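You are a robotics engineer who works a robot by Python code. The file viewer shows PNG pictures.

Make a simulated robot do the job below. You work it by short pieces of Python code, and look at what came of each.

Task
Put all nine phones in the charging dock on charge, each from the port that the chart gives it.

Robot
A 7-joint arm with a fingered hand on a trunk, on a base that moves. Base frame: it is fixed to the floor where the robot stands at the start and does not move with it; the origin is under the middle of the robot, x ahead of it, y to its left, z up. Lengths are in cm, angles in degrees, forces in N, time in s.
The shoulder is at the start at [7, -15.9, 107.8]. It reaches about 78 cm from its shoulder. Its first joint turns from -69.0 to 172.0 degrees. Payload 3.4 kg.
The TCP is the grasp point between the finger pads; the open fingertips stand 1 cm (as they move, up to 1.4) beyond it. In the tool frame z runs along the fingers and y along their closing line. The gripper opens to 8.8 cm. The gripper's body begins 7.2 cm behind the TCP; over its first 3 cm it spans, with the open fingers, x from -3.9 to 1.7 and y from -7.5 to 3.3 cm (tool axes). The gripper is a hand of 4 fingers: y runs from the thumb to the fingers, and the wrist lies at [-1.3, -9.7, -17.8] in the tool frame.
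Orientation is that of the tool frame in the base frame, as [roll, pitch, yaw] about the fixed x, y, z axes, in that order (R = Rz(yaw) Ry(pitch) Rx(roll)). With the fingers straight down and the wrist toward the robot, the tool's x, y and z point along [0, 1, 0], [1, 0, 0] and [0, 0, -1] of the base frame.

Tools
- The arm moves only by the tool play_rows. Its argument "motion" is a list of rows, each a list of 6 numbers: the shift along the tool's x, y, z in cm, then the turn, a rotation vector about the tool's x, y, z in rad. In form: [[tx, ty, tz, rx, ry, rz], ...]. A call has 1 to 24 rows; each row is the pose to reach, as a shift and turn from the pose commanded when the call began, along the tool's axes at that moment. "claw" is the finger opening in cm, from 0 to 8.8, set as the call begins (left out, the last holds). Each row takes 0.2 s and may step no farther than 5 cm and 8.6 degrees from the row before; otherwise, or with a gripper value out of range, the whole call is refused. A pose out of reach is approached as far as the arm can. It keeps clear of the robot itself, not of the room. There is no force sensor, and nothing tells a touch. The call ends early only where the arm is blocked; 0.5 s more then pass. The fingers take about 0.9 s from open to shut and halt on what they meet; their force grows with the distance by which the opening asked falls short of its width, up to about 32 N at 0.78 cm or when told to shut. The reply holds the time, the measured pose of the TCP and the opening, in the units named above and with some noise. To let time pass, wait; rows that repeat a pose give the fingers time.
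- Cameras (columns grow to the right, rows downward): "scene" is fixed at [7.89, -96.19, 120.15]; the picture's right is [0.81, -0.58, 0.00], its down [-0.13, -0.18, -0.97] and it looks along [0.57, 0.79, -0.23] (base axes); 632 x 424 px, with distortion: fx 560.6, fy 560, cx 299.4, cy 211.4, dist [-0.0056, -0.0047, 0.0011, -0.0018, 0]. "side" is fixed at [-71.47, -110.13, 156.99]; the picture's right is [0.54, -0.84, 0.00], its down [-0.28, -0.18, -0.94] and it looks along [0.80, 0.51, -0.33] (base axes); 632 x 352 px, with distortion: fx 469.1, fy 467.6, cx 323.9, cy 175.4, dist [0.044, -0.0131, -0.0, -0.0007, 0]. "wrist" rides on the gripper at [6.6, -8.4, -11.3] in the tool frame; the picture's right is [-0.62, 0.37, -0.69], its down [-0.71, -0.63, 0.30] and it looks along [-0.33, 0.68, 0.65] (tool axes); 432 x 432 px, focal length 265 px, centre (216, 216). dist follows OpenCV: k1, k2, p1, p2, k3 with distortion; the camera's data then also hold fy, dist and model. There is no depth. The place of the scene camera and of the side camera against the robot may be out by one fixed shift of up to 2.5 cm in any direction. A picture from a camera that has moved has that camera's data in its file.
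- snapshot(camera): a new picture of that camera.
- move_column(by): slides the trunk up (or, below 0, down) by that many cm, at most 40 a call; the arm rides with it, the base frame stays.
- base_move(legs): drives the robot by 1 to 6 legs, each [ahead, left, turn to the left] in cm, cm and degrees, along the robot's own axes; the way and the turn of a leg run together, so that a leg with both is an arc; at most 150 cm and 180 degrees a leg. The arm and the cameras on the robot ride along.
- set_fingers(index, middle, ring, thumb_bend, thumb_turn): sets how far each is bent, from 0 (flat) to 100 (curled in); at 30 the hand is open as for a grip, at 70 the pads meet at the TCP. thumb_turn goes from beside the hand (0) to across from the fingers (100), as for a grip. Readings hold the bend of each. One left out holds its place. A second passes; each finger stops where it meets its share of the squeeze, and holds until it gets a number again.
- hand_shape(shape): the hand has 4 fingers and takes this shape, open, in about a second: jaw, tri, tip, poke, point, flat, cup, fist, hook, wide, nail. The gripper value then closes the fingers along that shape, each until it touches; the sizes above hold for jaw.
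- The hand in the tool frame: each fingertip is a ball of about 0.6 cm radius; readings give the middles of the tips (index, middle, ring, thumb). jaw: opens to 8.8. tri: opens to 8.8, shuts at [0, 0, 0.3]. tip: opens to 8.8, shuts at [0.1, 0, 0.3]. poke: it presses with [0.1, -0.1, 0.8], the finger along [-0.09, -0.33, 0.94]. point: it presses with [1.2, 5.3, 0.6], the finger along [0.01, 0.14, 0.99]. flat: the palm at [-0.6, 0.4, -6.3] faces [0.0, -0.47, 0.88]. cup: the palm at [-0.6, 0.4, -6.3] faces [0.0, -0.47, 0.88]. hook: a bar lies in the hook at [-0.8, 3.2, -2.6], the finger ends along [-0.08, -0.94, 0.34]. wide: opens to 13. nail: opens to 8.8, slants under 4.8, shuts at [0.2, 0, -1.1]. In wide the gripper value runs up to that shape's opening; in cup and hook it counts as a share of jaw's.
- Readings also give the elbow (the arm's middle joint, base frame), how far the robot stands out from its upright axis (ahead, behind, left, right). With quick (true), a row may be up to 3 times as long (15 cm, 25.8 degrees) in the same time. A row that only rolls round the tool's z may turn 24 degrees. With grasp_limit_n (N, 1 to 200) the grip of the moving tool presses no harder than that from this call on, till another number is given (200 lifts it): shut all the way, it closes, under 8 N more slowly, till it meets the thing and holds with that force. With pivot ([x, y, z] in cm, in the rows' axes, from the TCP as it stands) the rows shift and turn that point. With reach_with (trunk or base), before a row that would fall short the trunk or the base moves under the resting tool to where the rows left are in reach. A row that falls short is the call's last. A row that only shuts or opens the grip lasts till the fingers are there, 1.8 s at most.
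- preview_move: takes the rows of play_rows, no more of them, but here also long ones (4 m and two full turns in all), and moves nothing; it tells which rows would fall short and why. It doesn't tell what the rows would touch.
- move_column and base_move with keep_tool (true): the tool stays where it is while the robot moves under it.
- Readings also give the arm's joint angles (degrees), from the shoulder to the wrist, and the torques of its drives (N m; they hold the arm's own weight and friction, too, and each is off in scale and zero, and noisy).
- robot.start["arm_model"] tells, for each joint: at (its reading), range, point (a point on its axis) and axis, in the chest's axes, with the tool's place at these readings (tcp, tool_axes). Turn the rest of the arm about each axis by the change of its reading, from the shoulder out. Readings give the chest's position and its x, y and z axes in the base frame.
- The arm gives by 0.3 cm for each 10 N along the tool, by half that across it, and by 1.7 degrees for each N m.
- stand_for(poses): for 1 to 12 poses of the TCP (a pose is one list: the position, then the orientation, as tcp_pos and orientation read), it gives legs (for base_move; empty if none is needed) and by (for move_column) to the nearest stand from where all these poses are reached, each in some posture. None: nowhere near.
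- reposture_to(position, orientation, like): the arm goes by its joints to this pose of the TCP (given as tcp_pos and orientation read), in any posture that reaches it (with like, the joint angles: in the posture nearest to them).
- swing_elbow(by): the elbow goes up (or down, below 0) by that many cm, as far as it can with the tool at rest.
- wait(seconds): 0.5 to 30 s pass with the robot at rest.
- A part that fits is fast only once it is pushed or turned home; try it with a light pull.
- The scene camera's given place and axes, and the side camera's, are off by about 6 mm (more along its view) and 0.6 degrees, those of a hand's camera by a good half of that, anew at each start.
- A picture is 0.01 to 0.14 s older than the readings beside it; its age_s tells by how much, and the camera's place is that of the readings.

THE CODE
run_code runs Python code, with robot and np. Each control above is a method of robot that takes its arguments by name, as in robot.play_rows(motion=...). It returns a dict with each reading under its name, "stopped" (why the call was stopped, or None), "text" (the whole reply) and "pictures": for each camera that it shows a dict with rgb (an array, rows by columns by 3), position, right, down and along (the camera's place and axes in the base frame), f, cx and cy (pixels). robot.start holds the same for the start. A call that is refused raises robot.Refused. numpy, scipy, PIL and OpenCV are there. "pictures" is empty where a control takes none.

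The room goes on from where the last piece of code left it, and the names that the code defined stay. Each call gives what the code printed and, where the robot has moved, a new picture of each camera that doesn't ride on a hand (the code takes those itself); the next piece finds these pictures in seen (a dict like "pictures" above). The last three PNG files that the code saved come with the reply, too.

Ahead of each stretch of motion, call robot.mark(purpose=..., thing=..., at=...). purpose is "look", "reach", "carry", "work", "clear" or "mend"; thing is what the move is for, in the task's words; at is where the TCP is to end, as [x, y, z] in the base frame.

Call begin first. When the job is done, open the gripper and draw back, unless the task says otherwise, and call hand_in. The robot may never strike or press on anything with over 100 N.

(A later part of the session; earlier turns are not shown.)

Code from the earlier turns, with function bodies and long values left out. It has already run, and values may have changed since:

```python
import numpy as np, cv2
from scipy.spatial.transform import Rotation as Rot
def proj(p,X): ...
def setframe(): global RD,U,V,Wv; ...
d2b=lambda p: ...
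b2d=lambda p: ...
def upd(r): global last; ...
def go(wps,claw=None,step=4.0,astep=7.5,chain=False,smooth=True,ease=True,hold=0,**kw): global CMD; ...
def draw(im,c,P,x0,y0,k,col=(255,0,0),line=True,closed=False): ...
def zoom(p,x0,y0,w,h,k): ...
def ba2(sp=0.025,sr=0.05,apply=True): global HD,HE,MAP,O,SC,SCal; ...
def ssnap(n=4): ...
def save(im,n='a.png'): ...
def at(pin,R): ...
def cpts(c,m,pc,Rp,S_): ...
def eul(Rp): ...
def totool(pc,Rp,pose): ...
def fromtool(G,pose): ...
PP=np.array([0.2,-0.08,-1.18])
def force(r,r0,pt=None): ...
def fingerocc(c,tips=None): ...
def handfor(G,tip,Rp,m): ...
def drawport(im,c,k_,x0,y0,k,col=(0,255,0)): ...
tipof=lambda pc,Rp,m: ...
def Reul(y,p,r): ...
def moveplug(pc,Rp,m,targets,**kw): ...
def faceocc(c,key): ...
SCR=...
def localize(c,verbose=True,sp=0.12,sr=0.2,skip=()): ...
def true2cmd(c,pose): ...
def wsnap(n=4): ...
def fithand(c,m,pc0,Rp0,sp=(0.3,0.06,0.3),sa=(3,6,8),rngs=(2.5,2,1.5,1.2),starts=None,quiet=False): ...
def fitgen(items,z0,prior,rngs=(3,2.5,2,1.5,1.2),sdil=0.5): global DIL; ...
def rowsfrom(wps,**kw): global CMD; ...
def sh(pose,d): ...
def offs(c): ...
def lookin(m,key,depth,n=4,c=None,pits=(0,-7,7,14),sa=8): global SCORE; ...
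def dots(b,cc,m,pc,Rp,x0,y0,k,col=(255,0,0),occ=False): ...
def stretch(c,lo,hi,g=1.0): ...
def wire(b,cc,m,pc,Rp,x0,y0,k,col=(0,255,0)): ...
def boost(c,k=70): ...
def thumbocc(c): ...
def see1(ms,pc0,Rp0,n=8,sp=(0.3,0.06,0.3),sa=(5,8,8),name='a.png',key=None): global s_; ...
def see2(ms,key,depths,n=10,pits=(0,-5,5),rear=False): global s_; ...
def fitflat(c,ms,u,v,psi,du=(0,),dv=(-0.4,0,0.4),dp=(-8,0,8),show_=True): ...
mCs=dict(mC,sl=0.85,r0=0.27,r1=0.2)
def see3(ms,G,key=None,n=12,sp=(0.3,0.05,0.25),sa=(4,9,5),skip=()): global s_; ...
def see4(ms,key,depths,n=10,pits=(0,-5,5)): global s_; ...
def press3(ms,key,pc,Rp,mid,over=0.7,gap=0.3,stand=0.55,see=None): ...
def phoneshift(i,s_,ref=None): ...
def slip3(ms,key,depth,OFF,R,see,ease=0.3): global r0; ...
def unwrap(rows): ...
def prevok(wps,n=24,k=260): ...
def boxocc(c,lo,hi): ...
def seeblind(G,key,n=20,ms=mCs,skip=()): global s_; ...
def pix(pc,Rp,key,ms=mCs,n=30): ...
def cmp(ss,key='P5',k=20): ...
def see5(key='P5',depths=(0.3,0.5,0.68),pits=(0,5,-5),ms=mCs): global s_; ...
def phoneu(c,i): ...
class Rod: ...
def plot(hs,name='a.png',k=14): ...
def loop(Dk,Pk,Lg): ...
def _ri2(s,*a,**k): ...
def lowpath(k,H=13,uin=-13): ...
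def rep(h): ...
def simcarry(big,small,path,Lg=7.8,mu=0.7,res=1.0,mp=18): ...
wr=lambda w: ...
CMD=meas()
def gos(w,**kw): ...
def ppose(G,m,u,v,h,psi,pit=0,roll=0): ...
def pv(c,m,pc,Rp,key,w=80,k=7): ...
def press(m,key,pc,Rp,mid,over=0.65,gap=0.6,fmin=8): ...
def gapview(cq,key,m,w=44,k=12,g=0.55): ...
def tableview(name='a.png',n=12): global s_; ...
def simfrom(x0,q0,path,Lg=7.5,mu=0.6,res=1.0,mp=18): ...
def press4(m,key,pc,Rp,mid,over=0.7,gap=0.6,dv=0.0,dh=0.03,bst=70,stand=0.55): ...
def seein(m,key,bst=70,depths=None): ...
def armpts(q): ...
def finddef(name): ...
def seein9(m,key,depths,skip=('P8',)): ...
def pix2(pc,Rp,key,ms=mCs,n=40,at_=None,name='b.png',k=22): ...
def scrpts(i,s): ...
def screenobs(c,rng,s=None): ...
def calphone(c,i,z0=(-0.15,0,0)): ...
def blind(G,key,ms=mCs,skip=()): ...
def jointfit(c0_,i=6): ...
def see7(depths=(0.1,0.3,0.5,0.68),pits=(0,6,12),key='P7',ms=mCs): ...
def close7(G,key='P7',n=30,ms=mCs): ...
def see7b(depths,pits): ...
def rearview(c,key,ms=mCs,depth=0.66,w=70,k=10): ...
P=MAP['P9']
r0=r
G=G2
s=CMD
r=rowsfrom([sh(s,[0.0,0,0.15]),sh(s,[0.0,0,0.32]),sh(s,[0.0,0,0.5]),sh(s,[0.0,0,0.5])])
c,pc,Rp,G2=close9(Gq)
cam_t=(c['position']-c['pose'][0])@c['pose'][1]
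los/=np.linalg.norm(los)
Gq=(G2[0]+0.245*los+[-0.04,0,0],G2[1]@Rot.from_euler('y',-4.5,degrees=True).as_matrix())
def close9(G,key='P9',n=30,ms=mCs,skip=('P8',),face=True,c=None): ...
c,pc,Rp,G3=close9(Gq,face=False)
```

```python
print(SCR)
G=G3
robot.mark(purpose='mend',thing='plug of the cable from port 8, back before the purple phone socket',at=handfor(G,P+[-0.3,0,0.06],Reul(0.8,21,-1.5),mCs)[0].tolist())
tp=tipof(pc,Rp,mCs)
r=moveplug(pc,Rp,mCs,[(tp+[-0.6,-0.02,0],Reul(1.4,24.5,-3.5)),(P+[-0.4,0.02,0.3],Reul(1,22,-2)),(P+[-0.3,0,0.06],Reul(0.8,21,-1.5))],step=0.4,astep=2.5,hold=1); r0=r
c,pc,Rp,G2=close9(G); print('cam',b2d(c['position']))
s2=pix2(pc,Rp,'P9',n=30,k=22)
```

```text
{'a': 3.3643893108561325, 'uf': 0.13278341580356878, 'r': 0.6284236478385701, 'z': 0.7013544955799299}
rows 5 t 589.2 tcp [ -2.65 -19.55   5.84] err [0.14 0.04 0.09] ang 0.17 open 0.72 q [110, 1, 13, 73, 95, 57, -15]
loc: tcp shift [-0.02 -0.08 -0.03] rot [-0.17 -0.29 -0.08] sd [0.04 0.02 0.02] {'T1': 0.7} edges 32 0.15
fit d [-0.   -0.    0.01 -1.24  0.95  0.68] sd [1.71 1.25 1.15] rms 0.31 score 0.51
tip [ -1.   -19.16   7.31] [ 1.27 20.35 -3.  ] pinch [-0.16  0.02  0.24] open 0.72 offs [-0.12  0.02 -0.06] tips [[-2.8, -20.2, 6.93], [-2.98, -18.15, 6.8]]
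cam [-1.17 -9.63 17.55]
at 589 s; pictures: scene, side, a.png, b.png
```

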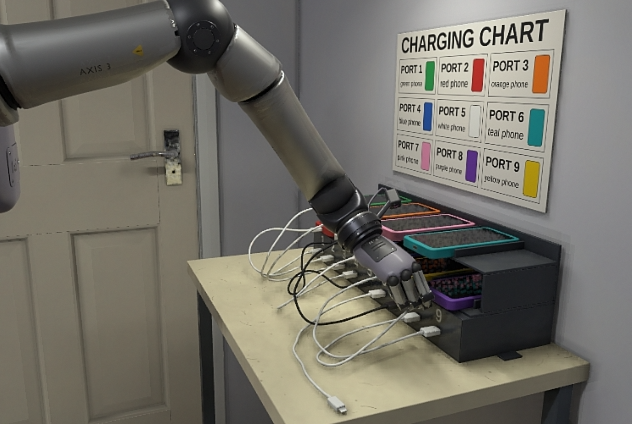

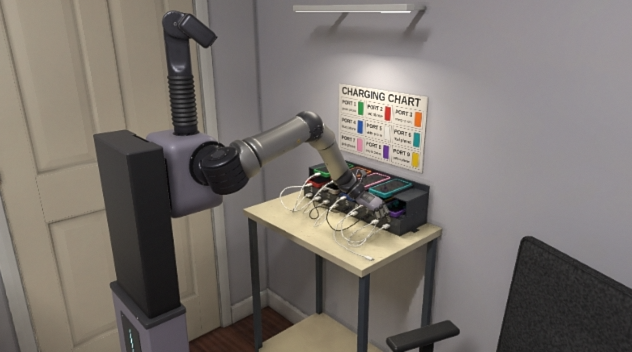

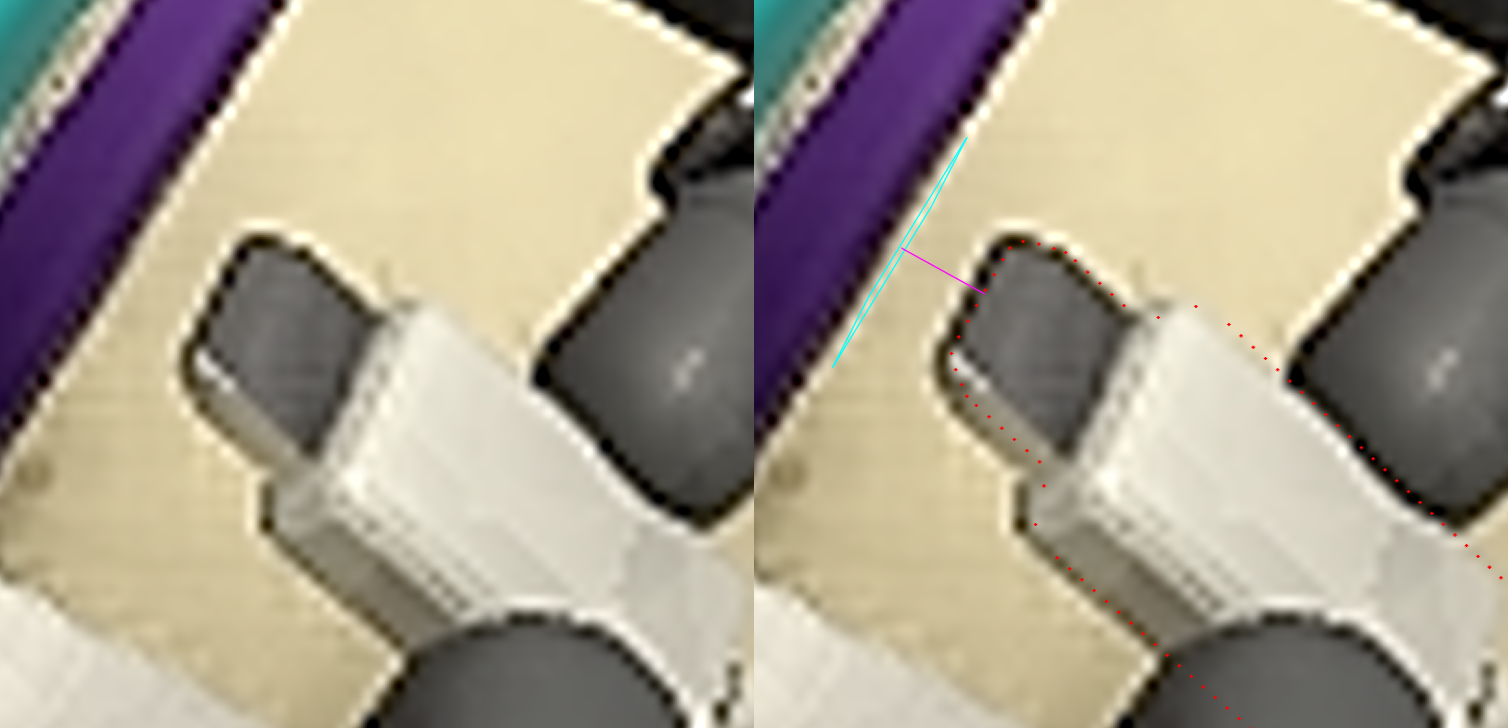

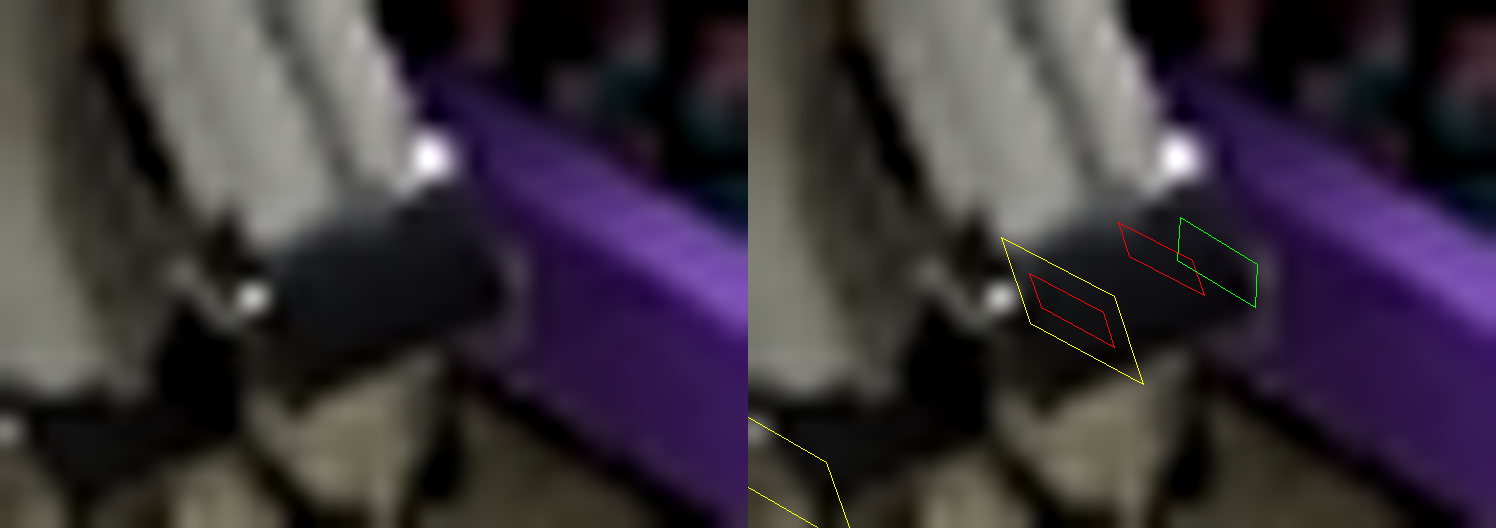

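```python
G=G2; s=CMD
robot.mark(purpose='work',thing='plug of the cable from port 8 into the purple phone',at=at(P+[-1.7,0,0],CMD[1])[0].tolist())
r=rowsfrom([sh(s,[0.15,-0.07,0.06]),sh(s,[0.36,-0.07,0.06]),sh(s,[0.56,-0.07,0.06]),sh(s,[0.56,-0.07,0.06])]); print(force(r,r0,PP)[0],r['opening'])
c,pc,Rp,G2=close9(G); print('cam',b2d(c['position']))
```

```text
[-2.05 -0.31 -1.62] 0.72
loc: tcp shift [-0.11  0.02 -0.08] rot [-0.16 -0.47  0.2 ] sd [0.03 0.02 0.02] {'T1': 0.8} edges 32 0.12
fit d [-0.    0.   -0.04 -0.62  3.35  1.01] sd [1.87 1.52 1.2 ] rms 0.32 score 0.56
tip [ -0.47 -19.28   7.14] [ 2.04 16.83 -3.77] pinch [-0.18  0.02  0.27] open 0.72 offs [-0.05  0.09  0.03] tips [[-2.31, -20.33, 6.9], [-2.49, -18.29, 6.78]]
cam [-0.65 -9.79 17.54]
at 590 s; pictures: scene, side, a.png
```

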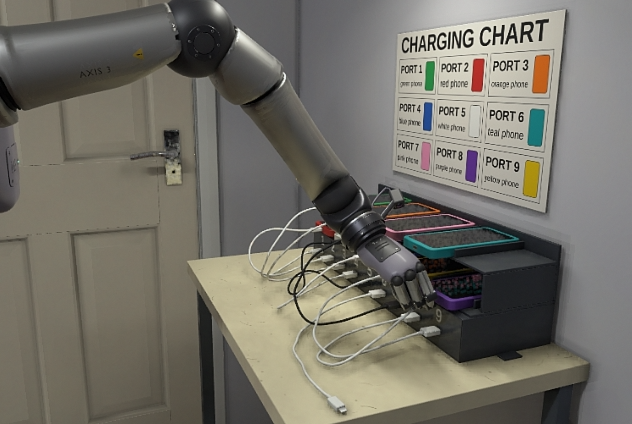

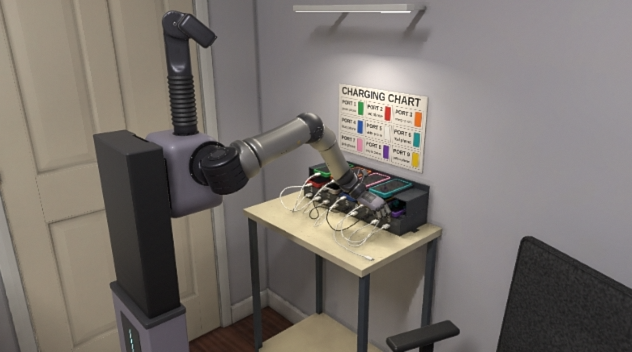

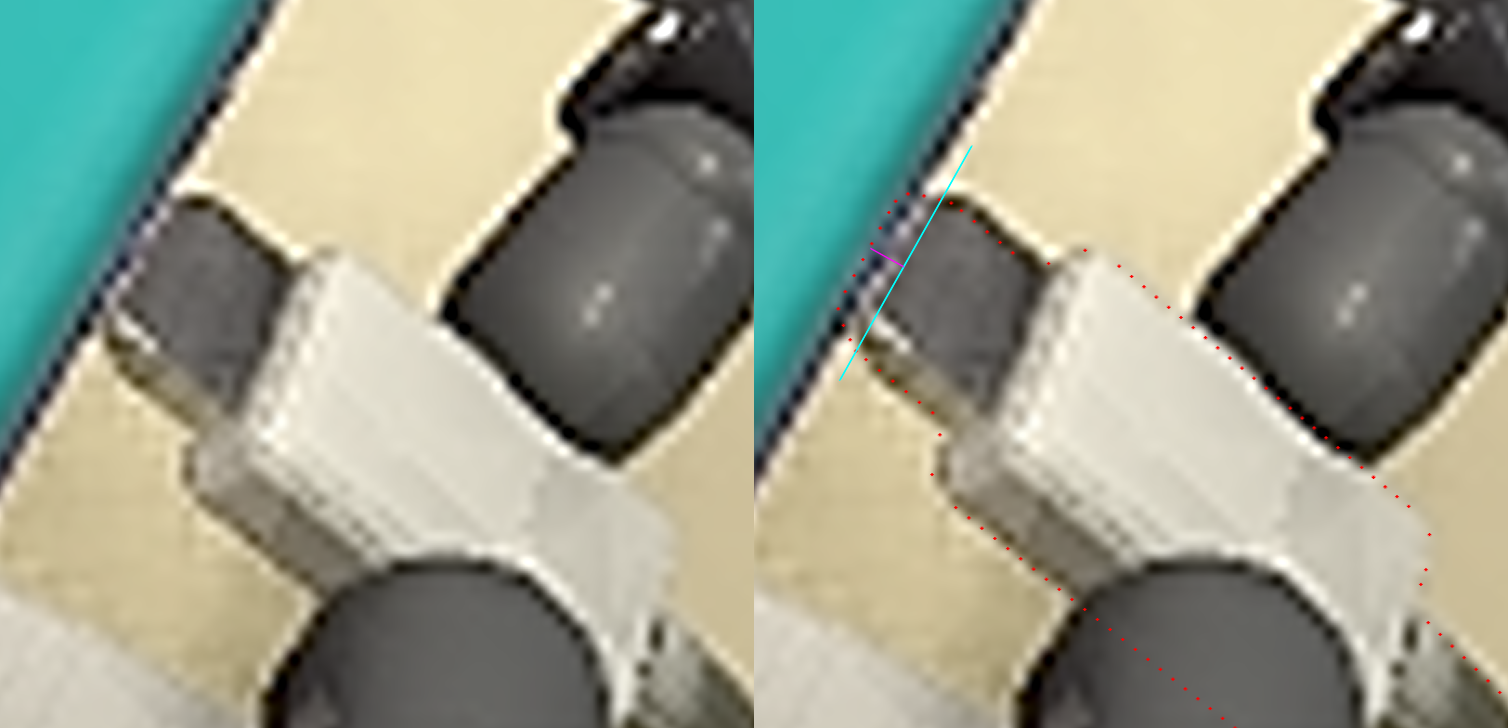

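```python
G=G2; s=CMD
r=rowsfrom([sh(s,[0.04,0,0.11]),sh(s,[0.08,0,0.22]),sh(s,[0.08,0,0.22])]); print(force(r,r0,PP)[0],r['opening'])
Gq=(G[0],G[1]@Rot.from_euler('y',3,degrees=True).as_matrix())
c,pc,Rp,G2=close9(Gq); print('cam',b2d(c['position']))
```

```text
[-3.24  0.11 -1.47] 0.68
loc: tcp shift [-0.01 -0.05 -0.12] rot [-0.06 -0.36  0.11] sd [0.03 0.02 0.02] {'T1': 1.3} edges 33 0.10
fit d [-0.06 -0.   -0.01 -0.63  0.98  0.85] sd [1.88 1.59 1.19] rms 0.34 score 0.58
tip [ -0.44 -19.19   7.21] [ 2.75 12.9  -4.48] pinch [-0.13  0.02  0.27] open 0.68 offs [-0.03  0.02  0.04] tips [[-2.26, -20.27, 7.11], [-2.43, -18.22, 6.99]]
cam [-0.64 -9.72 17.77]
at 591 s; pictures: scene, side, a.png
```

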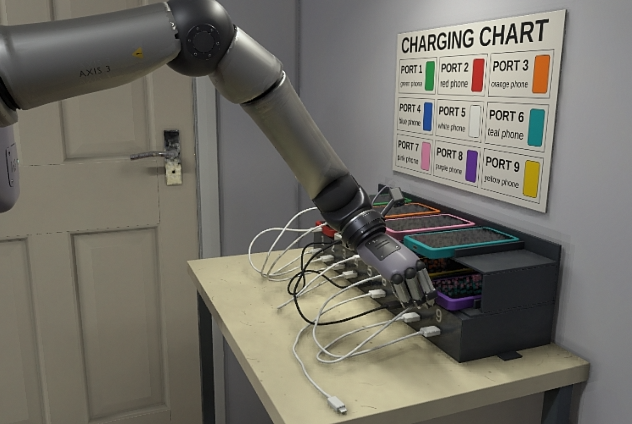

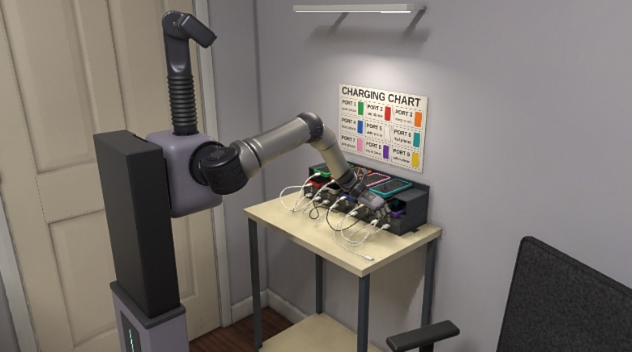

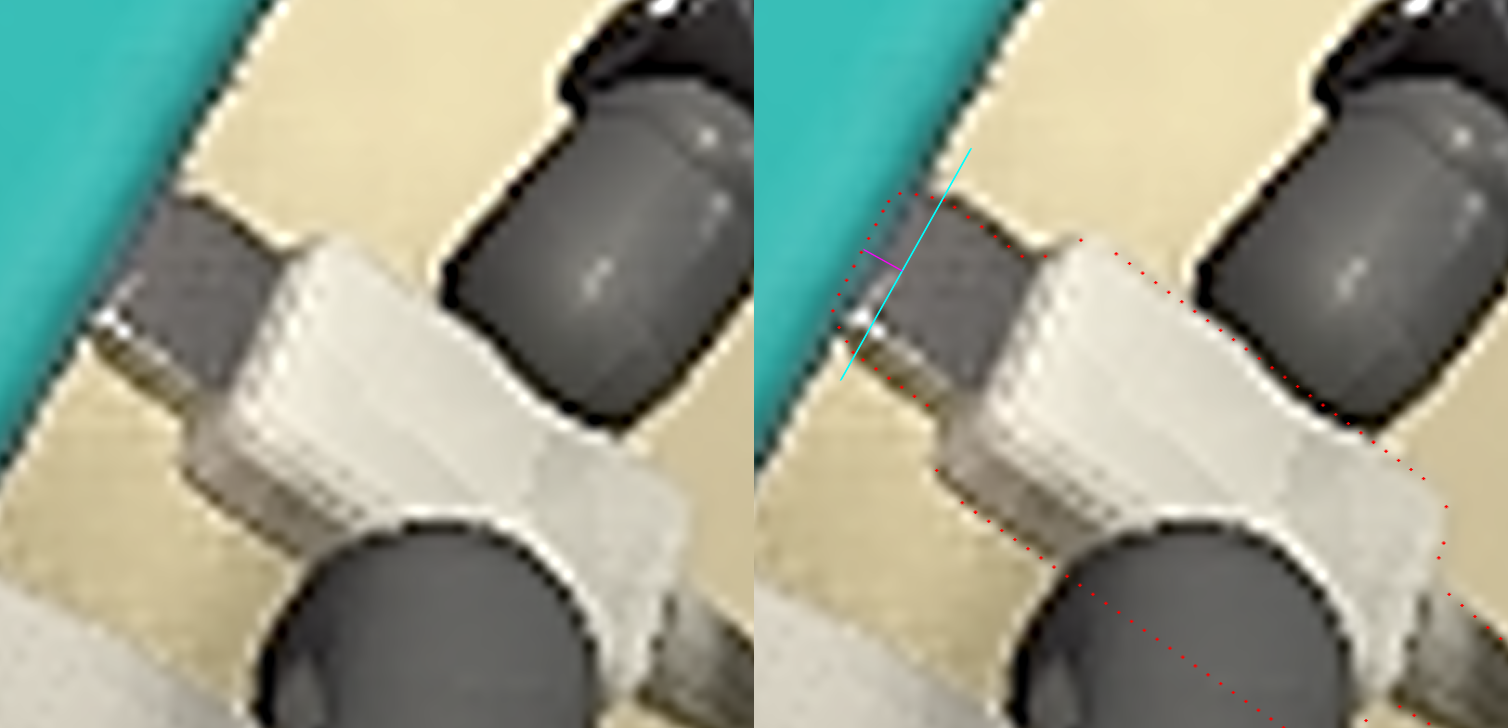

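```python
G=G2; s=CMD; x0_,R0c=s; ax=Rp[:,0]; piv=pc
def rolled(pose,deg,piv,ax):
    dR=Rot.from_rotvec(ax*np.radians(deg)).as_matrix(); return (piv+dR@(pose[0]-piv),dR@pose[1])
w=[sh(rolled(s,3*f,pc,ax),np.array([0.03,0.07,0.27])*f) for f in (0.35,0.7,1,1)]
r=rowsfrom(w); print(force(r,r0,PP)[0],r['opening'])
Gq=(G[0],G[1]@Rot.from_euler('y',7,degrees=True).as_matrix())
c,pc,Rp,G2=close9(Gq); print('cam',b2d(c['position']))
```

```text
[-3.42 -0.7  -1.15] 0.68
loc: tcp shift [-0.08  0.01 -0.1 ] rot [-0.15 -0.79  0.13] sd [0.04 0.02 0.02] {'T1': 0.5} edges 32 0.12
fit d [-0.01 -0.    0.03  0.78 -0.66 -0.05] sd [1.9  1.64 1.24] rms 0.38 score 0.49
tip [ -0.42 -19.16   7.35] [ 2.61  6.35 -1.07] pinch [-0.15  0.02  0.22] open 0.68 offs [0.   0.05 0.  ] tips [[-2.25, -20.24, 7.37], [-2.45, -18.19, 7.34]]
cam [ -0.69 -10.15  18.47]
at 592 s; pictures: scene, side, a.png
```

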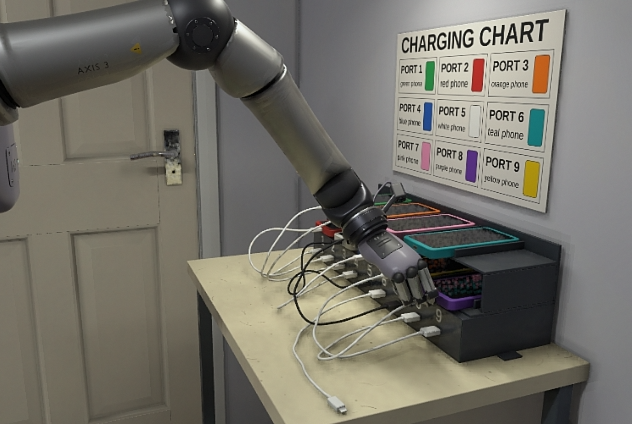

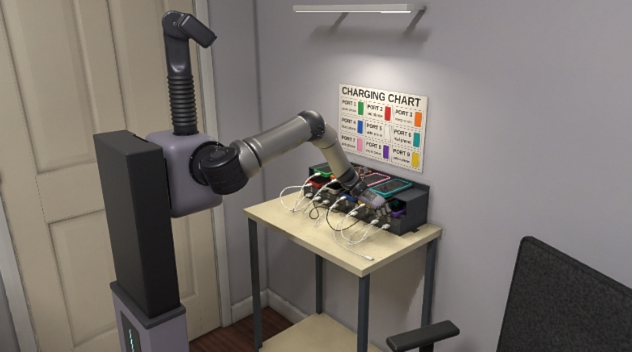

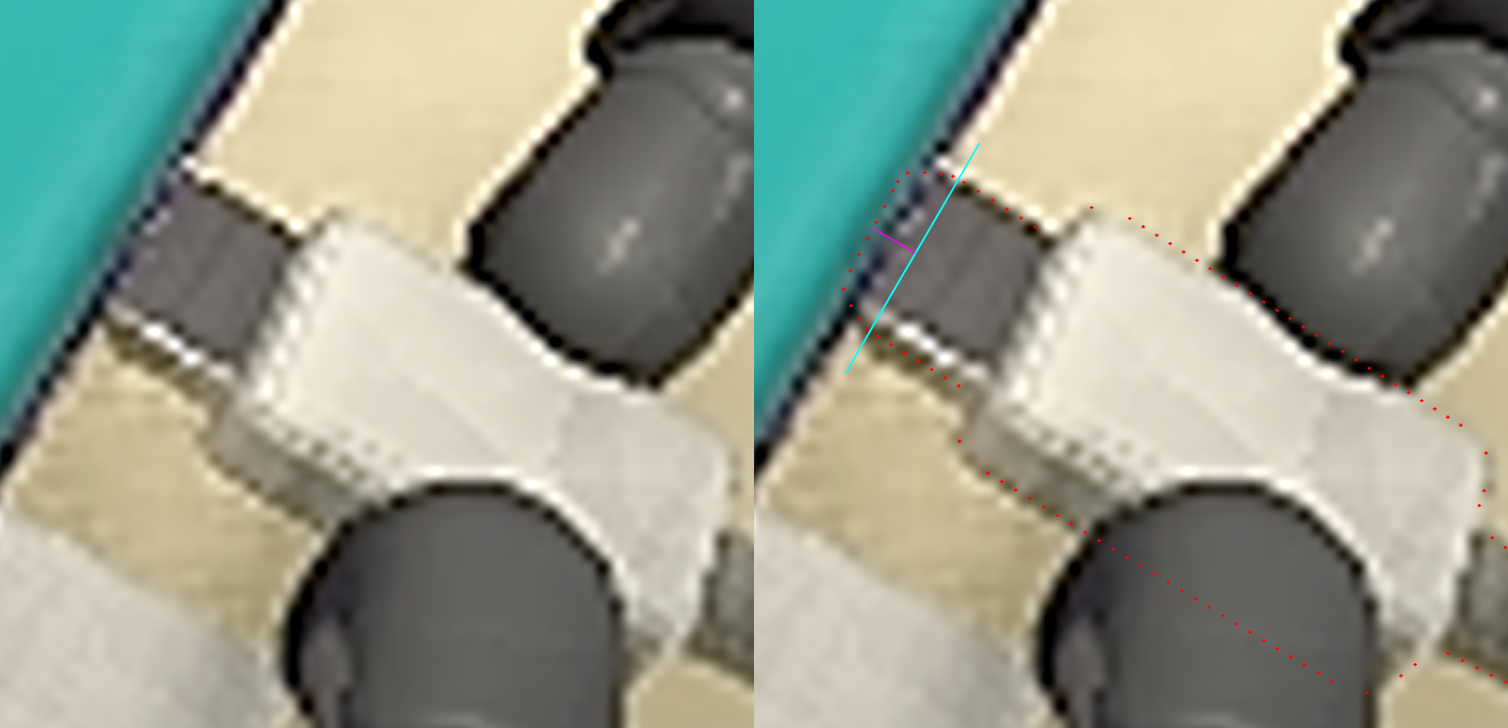

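```python
G=G2; s=CMD
r=rowsfrom([sh(s,[0.0,-0.03,-0.07]),sh(s,[0.03,-0.06,-0.14]),sh(s,[0.03,-0.06,-0.14])]); print(force(r,r0,PP)[0],r['opening'])
c,pc,Rp,G2=close9(G); print('cam',b2d(c['position']))
```

```text
[-4.18 -0.48 -1.3 ] 0.68
loc: tcp shift [-0.09 -0.15 -0.14] rot [-0.09 -0.7   0.14] sd [0.04 0.02 0.02] {'T1': 0.6} edges 32 0.14
fit d [-0.02 -0.    0.01  0.59 -1.35 -0.26] sd [1.88 1.53 1.2 ] rms 0.35 score 0.56
tip [ -0.42 -19.16   7.33] [ 2.43  7.73 -0.25] pinch [-0.18 -0.02  0.23] open 0.68 offs [ 0.01 -0.01 -0.08] tips [[-2.32, -20.34, 7.31], [-2.42, -18.2, 7.29]]
cam [ -0.68 -10.19  18.44]
at 593 s; pictures: scene, side, a.png
```

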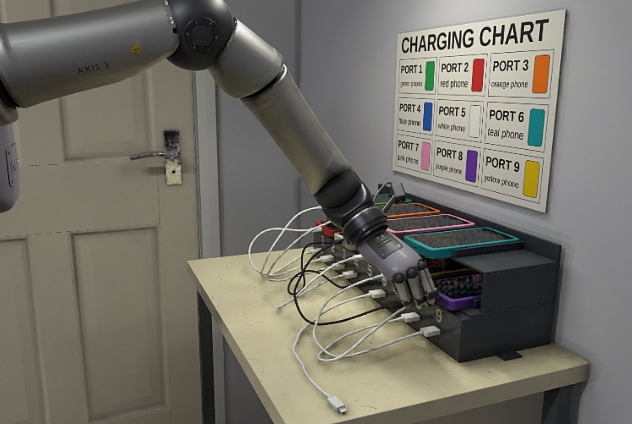

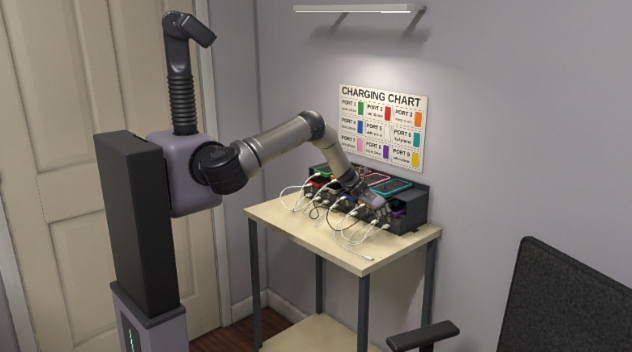

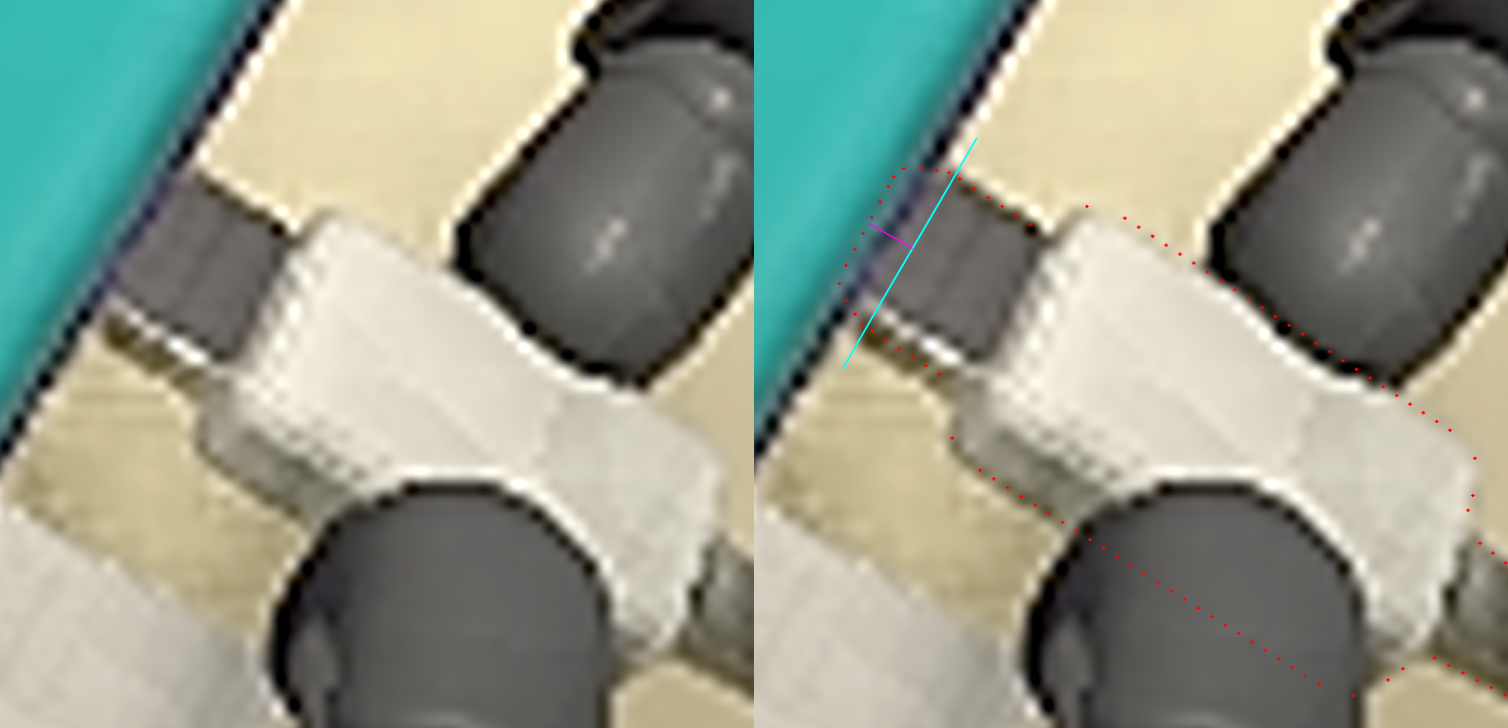

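```python
s=CMD; print(last['fingertips'])
r=rowsfrom([s,sh(s,[-0.08,0.12,-0.18]),sh(s,[-0.18,0.2,-0.42]),sh(s,[-0.24,0.22,-0.6]),sh(s,[-0.24,0.22,-0.6])],claw=1.4); print(force(r,r0,PP)[0],r['opening'],r['fingertips']); r0=r
def see9(depths,pits,key='P9',n=20):
    c=fingerocc(localize(wsnap(n),sr=0.3,skip=('P9','P8'))); boost(c,80); c=faceocc(c,key); Q=MAP['P8']
    c['occ'].append(boxocc(c,Q+[0.03,-3.85,-0.5],Q+[3,3.85,0.7]))
    c,pc,Rp,_=lookin(mCs,key,list(depths),c=c,pits=pits,sa=25); x,R=c['pose']; tp=b2d(x+c['tips'][[0,3]]@R.T); print('tips',tp.round(2).tolist(),'pinch rel',(d2b(tp.mean(0))-pc)@Rp,'open',last['opening'],'offs',offs(c))
    pv(c,mCs,pc,Rp,key,w=76,k=9); return c,pc,Rp,tp.mean(0)
c,pc,Rp,mid=see9([0.2],(6,12,18,24))
```

```text
[[0.26, 0.81, -1.02], [-0.8, -0.31, -4.68], [-2.07, -0.43, -5.43], [0.14, -1.32, -1.22]]
[-1.27  1.05  0.82] 1.41 [[0.24, 1.28, -1.08], [-0.65, -0.27, -4.02], [-2.14, -0.65, -4.63], [0.28, -1.49, -1.14]]
loc: tcp shift [-0.09 -0.04 -0.13] rot [-0.23 -0.42  0.07] sd [0.03 0.02 0.02] {'T1': 0.5} edges 32 0.11
depth 0.14 tip [ -0.48 -19.2    7.34] ypr [-1.67 28.34  0.54] rear [ -2.98 -19.13   5.99] score 0.43
tips [[-2.44, -20.62, 6.78], [-2.32, -17.85, 6.66]] pinch rel [-0.2  -0.09  0.35] open 1.41 offs [-0.17  0.03 -0.07]
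at 594 s; pictures: scene, side, a.png
```

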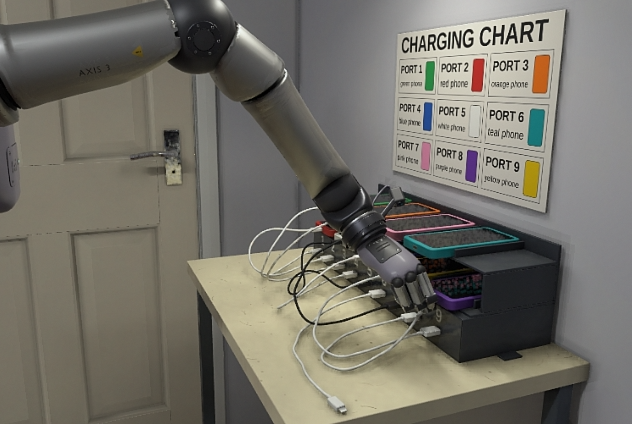

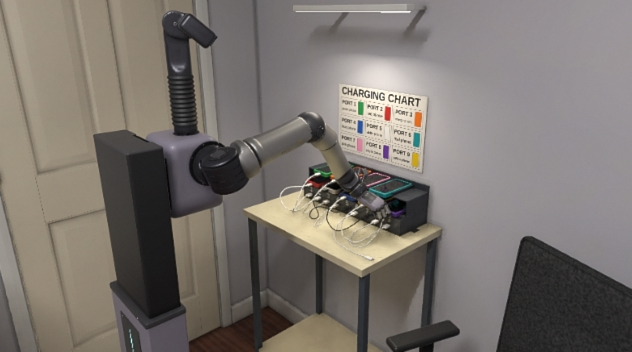

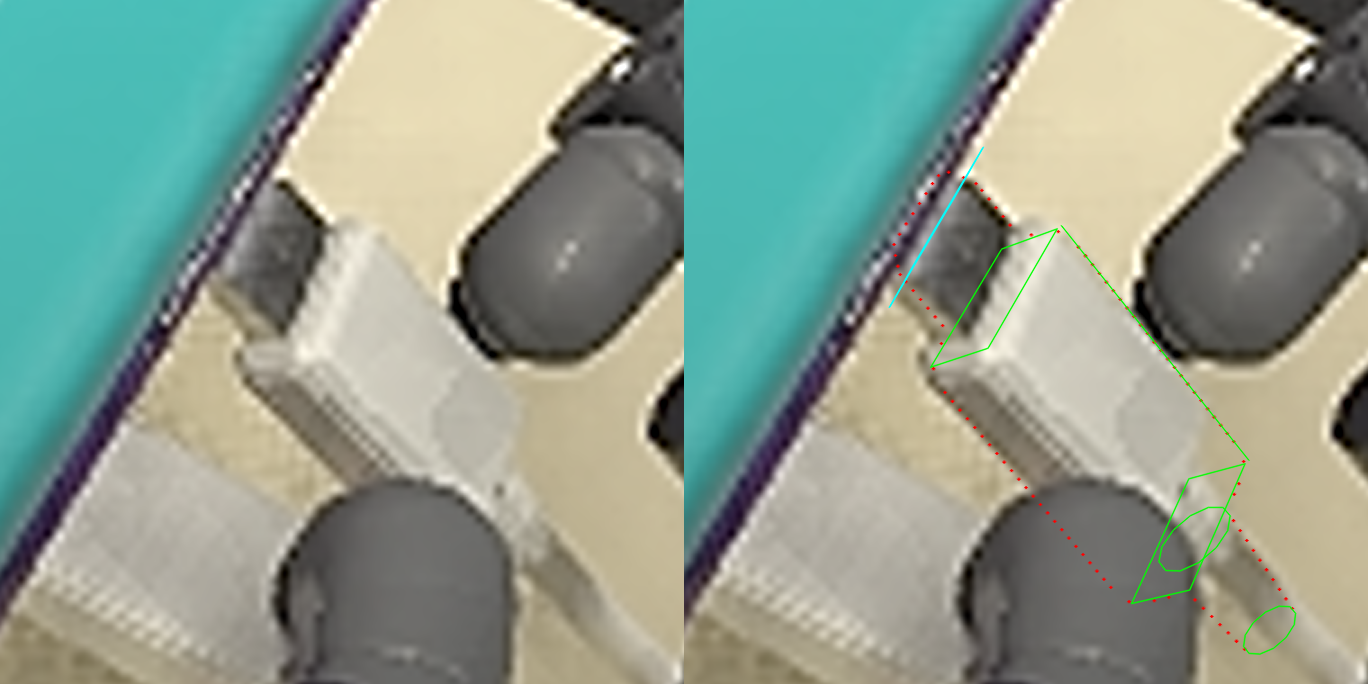

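```python
res_=[]
for pit in (30,38,46,54):
  for yaw in (0,8,16):
    for dz in (0,-0.3):
        R_=Reul(yaw,pit,0); p0=d2b(P+[0.05,0.1*dz/-0.3,dz])-R_[:,0]*(mCs['L']/2+mCs['l'])
        items=lambda z:[(c,mCs,p0+RD@z[:3],R_@Rot.from_rotvec(np.radians(z[3:])).as_matrix())]
        z,sd_,rms,dat=fitgen(items,np.zeros(6),lambda z:z/np.array([0.3,0.15,0.15,10,8,6]),(4,3,2,1.5,1.2))
        _,_,pq,Rq=items(z)[0]; S_,tg,w_=dat[0]; e=((cpts(c,mCs,pq,Rq,S_)-tg)*S_[:,4:6]).sum(1); sc=(np.sqrt(w_)*np.exp(-(e/0.5)**2)).sum()/(len(w_)+10)
        res_.append((sc,pq,Rq))
res_.sort(key=lambda a:-a[0])
for sc,pq,Rq in res_[:8]: print('%.2f'%sc,tipof(pq,Rq,mCs),eul(Rq),b2d(pq))
_,pc,Rp=res_[0]; pv(c,mCs,pc,Rp,'P9',w=76,k=9)
s_=ssnap(30); us=proj(s_,pc)[0]; x0,y0=int(us[0]-26),int(us[1]-22); k=14
a=zoom(stretch(s_,10,200,0.8),x0,y0,52,56,k); b=wire(a.copy(),s_,mCs,pc,Rp,x0,y0,k); save(np.hstack([a,b]),'b.png')
```

```text
0.54 [ -0.59 -19.21   7.21] [15.05 38.85 -6.73] [ -1.91 -19.56   6.11]
0.52 [ -0.54 -19.15   7.31] [13.23 38.18 -6.59] [ -1.89 -19.47   6.23]
0.49 [ -0.58 -19.2    7.26] [14.18 39.06 -5.08] [ -1.91 -19.54   6.15]
0.45 [ -0.5  -19.22   7.3 ] [ 0.73 30.39 -1.09] [ -2.02 -19.24   6.41]
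0.45 [ -0.53 -19.33   7.16] [ 4.64 33.31 -2.61] [ -1.99 -19.45   6.2 ]
0.35 [ -0.48 -19.16   7.21] [ 7.82 29.81 -3.64] [ -1.99 -19.37   6.33]
0.34 [ -0.54 -19.13   7.4 ] [10.67 38.32 -9.03] [ -1.9  -19.38   6.31]
0.29 [ -0.66 -19.24   7.18] [12.35 28.49  4.29] [ -2.17 -19.57   6.34]
at 594 s; pictures: a.png, b.png
```

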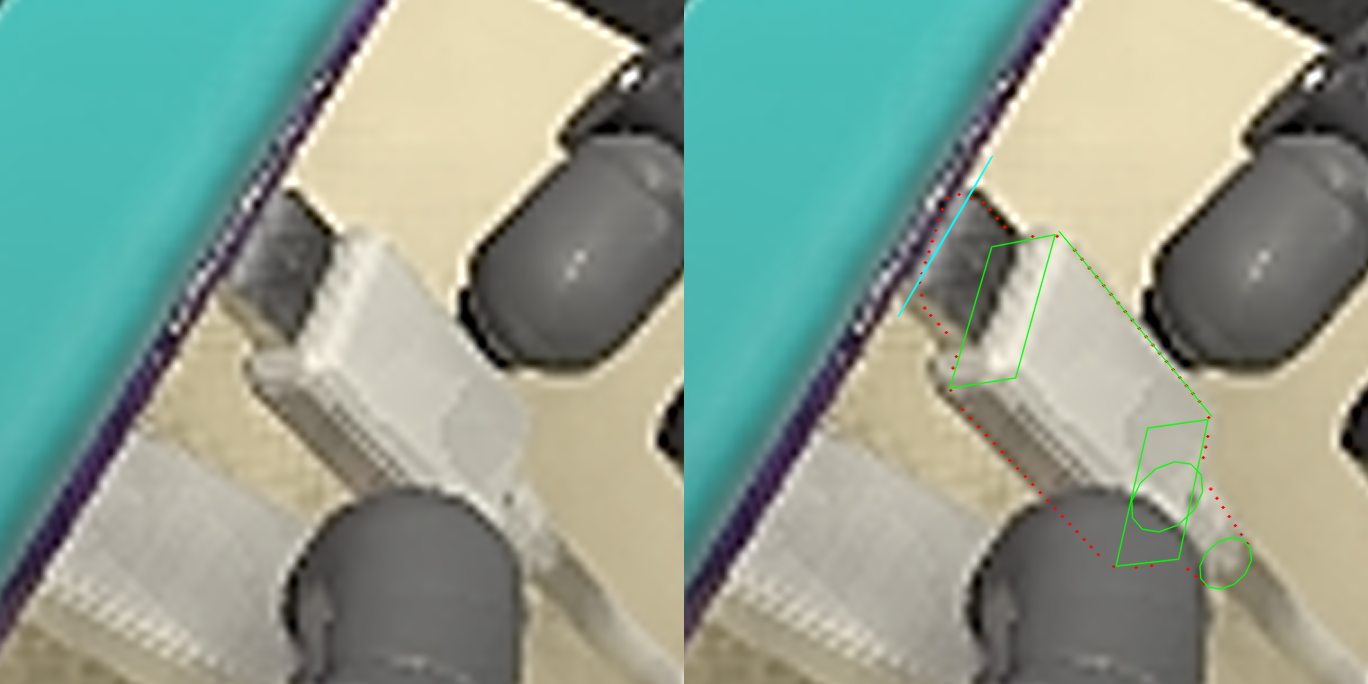

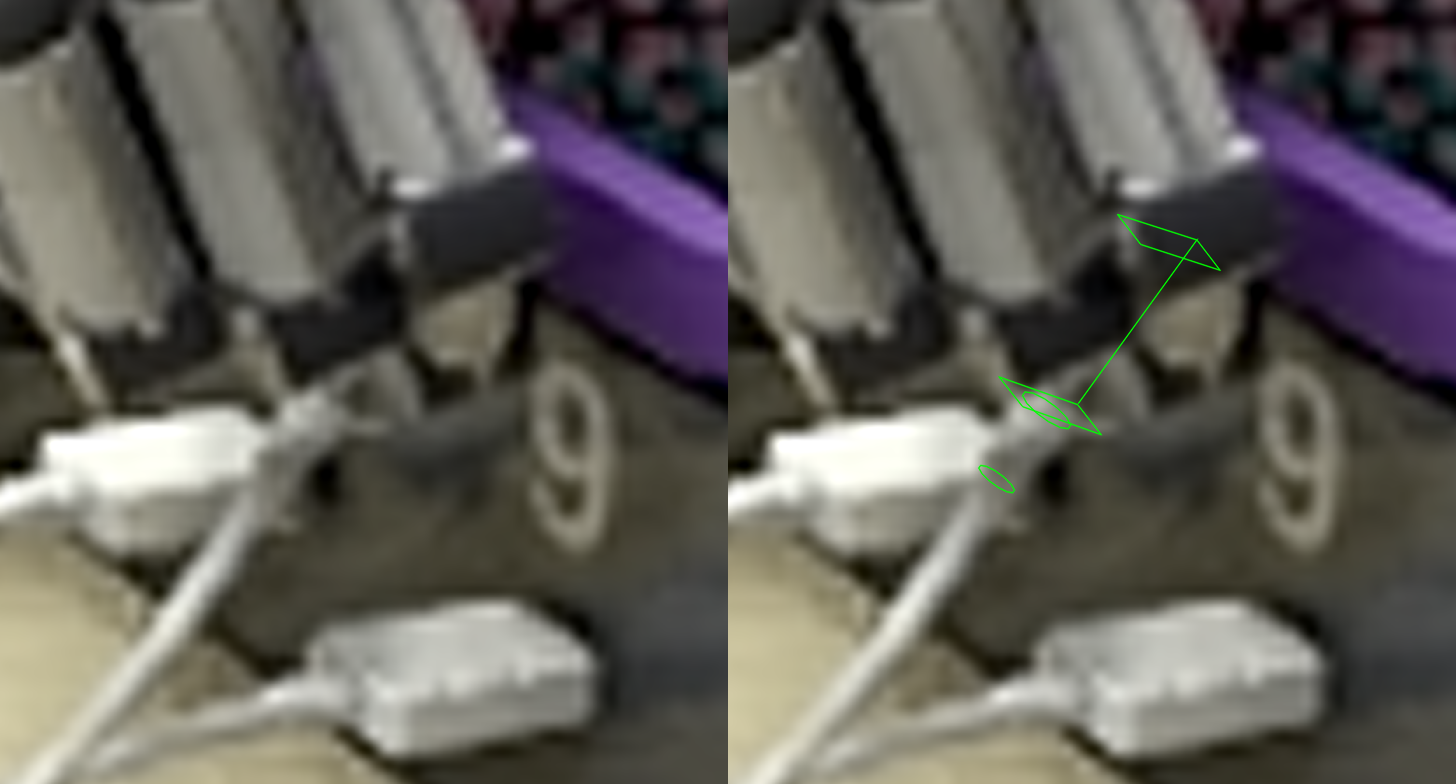

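```python
MID=np.array([0.26,-0.19,-1.145])
x,Rt=c['pose']; print('tips rel plug',((x+c['tips'][[0,3]]@Rt.T-pc)@Rp).round(2))
Rn=Rot.from_euler('z',8.5,degrees=True).as_matrix()@Rt
tgt=pc-0.3*Rp[:,0]; print(b2d(tgt),'hand y . plug axes',(Rn[:,1]@Rp).round(2))
robot.mark(purpose='mend',thing='plug of the cable from port 8 at the purple phone, new grip at its mid-height',at=(tgt-Rn@MID).tolist())
w=[true2cmd(c,(tgt+Rp[:,2]*0.85+0.08*Rp[:,0]-Rn@MID,Rn)),true2cmd(c,(tgt-0.02*Rp[:,2]-Rn@MID,Rn))]
rowsfrom([CMD],claw=2.0)
r=go(w,step=0.35,astep=3.5,chain=True,hold=1); r0=r
pc_old,Rp_old=pc,Rp
def free9(pc0,Rp0,key='P9',n=20,hide=True,sp=(0.2,0.12,0.12),sa=(8,6,5),scene=True):
    c=fingerocc(localize(wsnap(n),sr=0.3,skip=('P9','P8'))); boost(c,80); c=faceocc(c,key); Q=MAP['P8']
    if hide: c['occ'].append(boxocc(c,Q+[0.03,-3.85,-0.5],Q+[3,3.85,0.7]))
    out=[]; tip=pc0+Rp0[:,0]*1.76
    for dp in (0,-7,7):
      for dy in (0,-6,6):
        R_=Rp0@Rot.from_euler('yz',[dp,dy],degrees=True).as_matrix()
        def items(z):
            Rq=R_@Rot.from_rotvec(np.radians(z[3:])).as_matrix(); return [(c,mCs,tip+RD@z[:3]-Rq[:,0]*1.76,Rq)]
        z,sd_,rms,dat=fitgen(items,np.zeros(6),lambda z:z/np.r_[sp,sa],(4,3,2,1.5,1.2))
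        _,_,pq,Rq=items(z)[0]; S_,tg,w_=dat[0]; e=((cpts(c,mCs,pq,Rq,S_)-tg)*S_[:,4:6]).sum(1); out.append(((np.sqrt(w_)*np.exp(-(e/0.5)**2)).sum()/(len(w_)+10),pq,Rq))
    out.sort(key=lambda a:-a[0])
    for sc,pq,Rq in out[:3]: print('%.2f'%sc,'tip',tipof(pq,Rq,mCs),eul(Rq),'centre',b2d(pq))
    _,pc,Rp=out[0]; pv(c,mCs,pc,Rp,key,w=76,k=9); x,R=c['pose']; T=x+c['tips'][[0,3]]@R.T
    print('tips',b2d(T).round(2).tolist(),'rel plug',((T-pc)@Rp).round(2).tolist(),'open',last['opening'],'offs',offs(c))
    if scene:
        s_=ssnap(24); us=proj(s_,pc)[0]; x0,y0=int(us[0]-26),int(us[1]-20); k=14
        a=zoom(stretch(s_,10,200,0.8),x0,y0,52,44,k); b=wire(a.copy(),s_,mCs,pc,Rp,x0,y0,k); save(np.hstack([a,b]),'b.png')
    return c,pc,Rp
c,pc,Rp=free9(pc,Rp)
```

```text
tips rel plug [[-0.18 -1.    0.9 ]
 [ 0.39  1.7   0.59]]
[ -2.14 -19.62   5.92] hand y . plug axes [-0.07 -1.    0.03]
rows 7 t 596.6 tcp [ -1.9  -19.78   4.8 ] err [0.13 0.05 0.1 ] ang 0.36 open 2.03 q [111, 3, 10, 76, 90, 47, -16]
loc: tcp shift [-0.07 -0.17 -0.07] rot [-0.29 -0.87  0.03] sd [0.03 0.02 0.03] {'T1': 0.2} edges 46 0.18
0.51 tip [ -0.58 -19.23   7.22] [ 24.71  38.38 -15.1 ] centre [ -1.84 -19.81   6.13]
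0.38 tip [ -0.63 -19.24   7.25] [17.16 26.18 -1.95] centre [ -2.14 -19.71   6.47]
0.35 tip [ -0.54 -19.26   7.25] [15.15 34.31 -7.17] centre [ -1.94 -19.64   6.26]
tips [[-2.03, -21.42, 5.84], [-2.34, -18.19, 5.73]] rel plug [[-0.84, -1.41, -0.07], [-0.08, 1.74, 0.01]] open 2.03 offs [-0.06  0.11 -0.03]
at 597 s; pictures: scene, side, a.png, b.png
```

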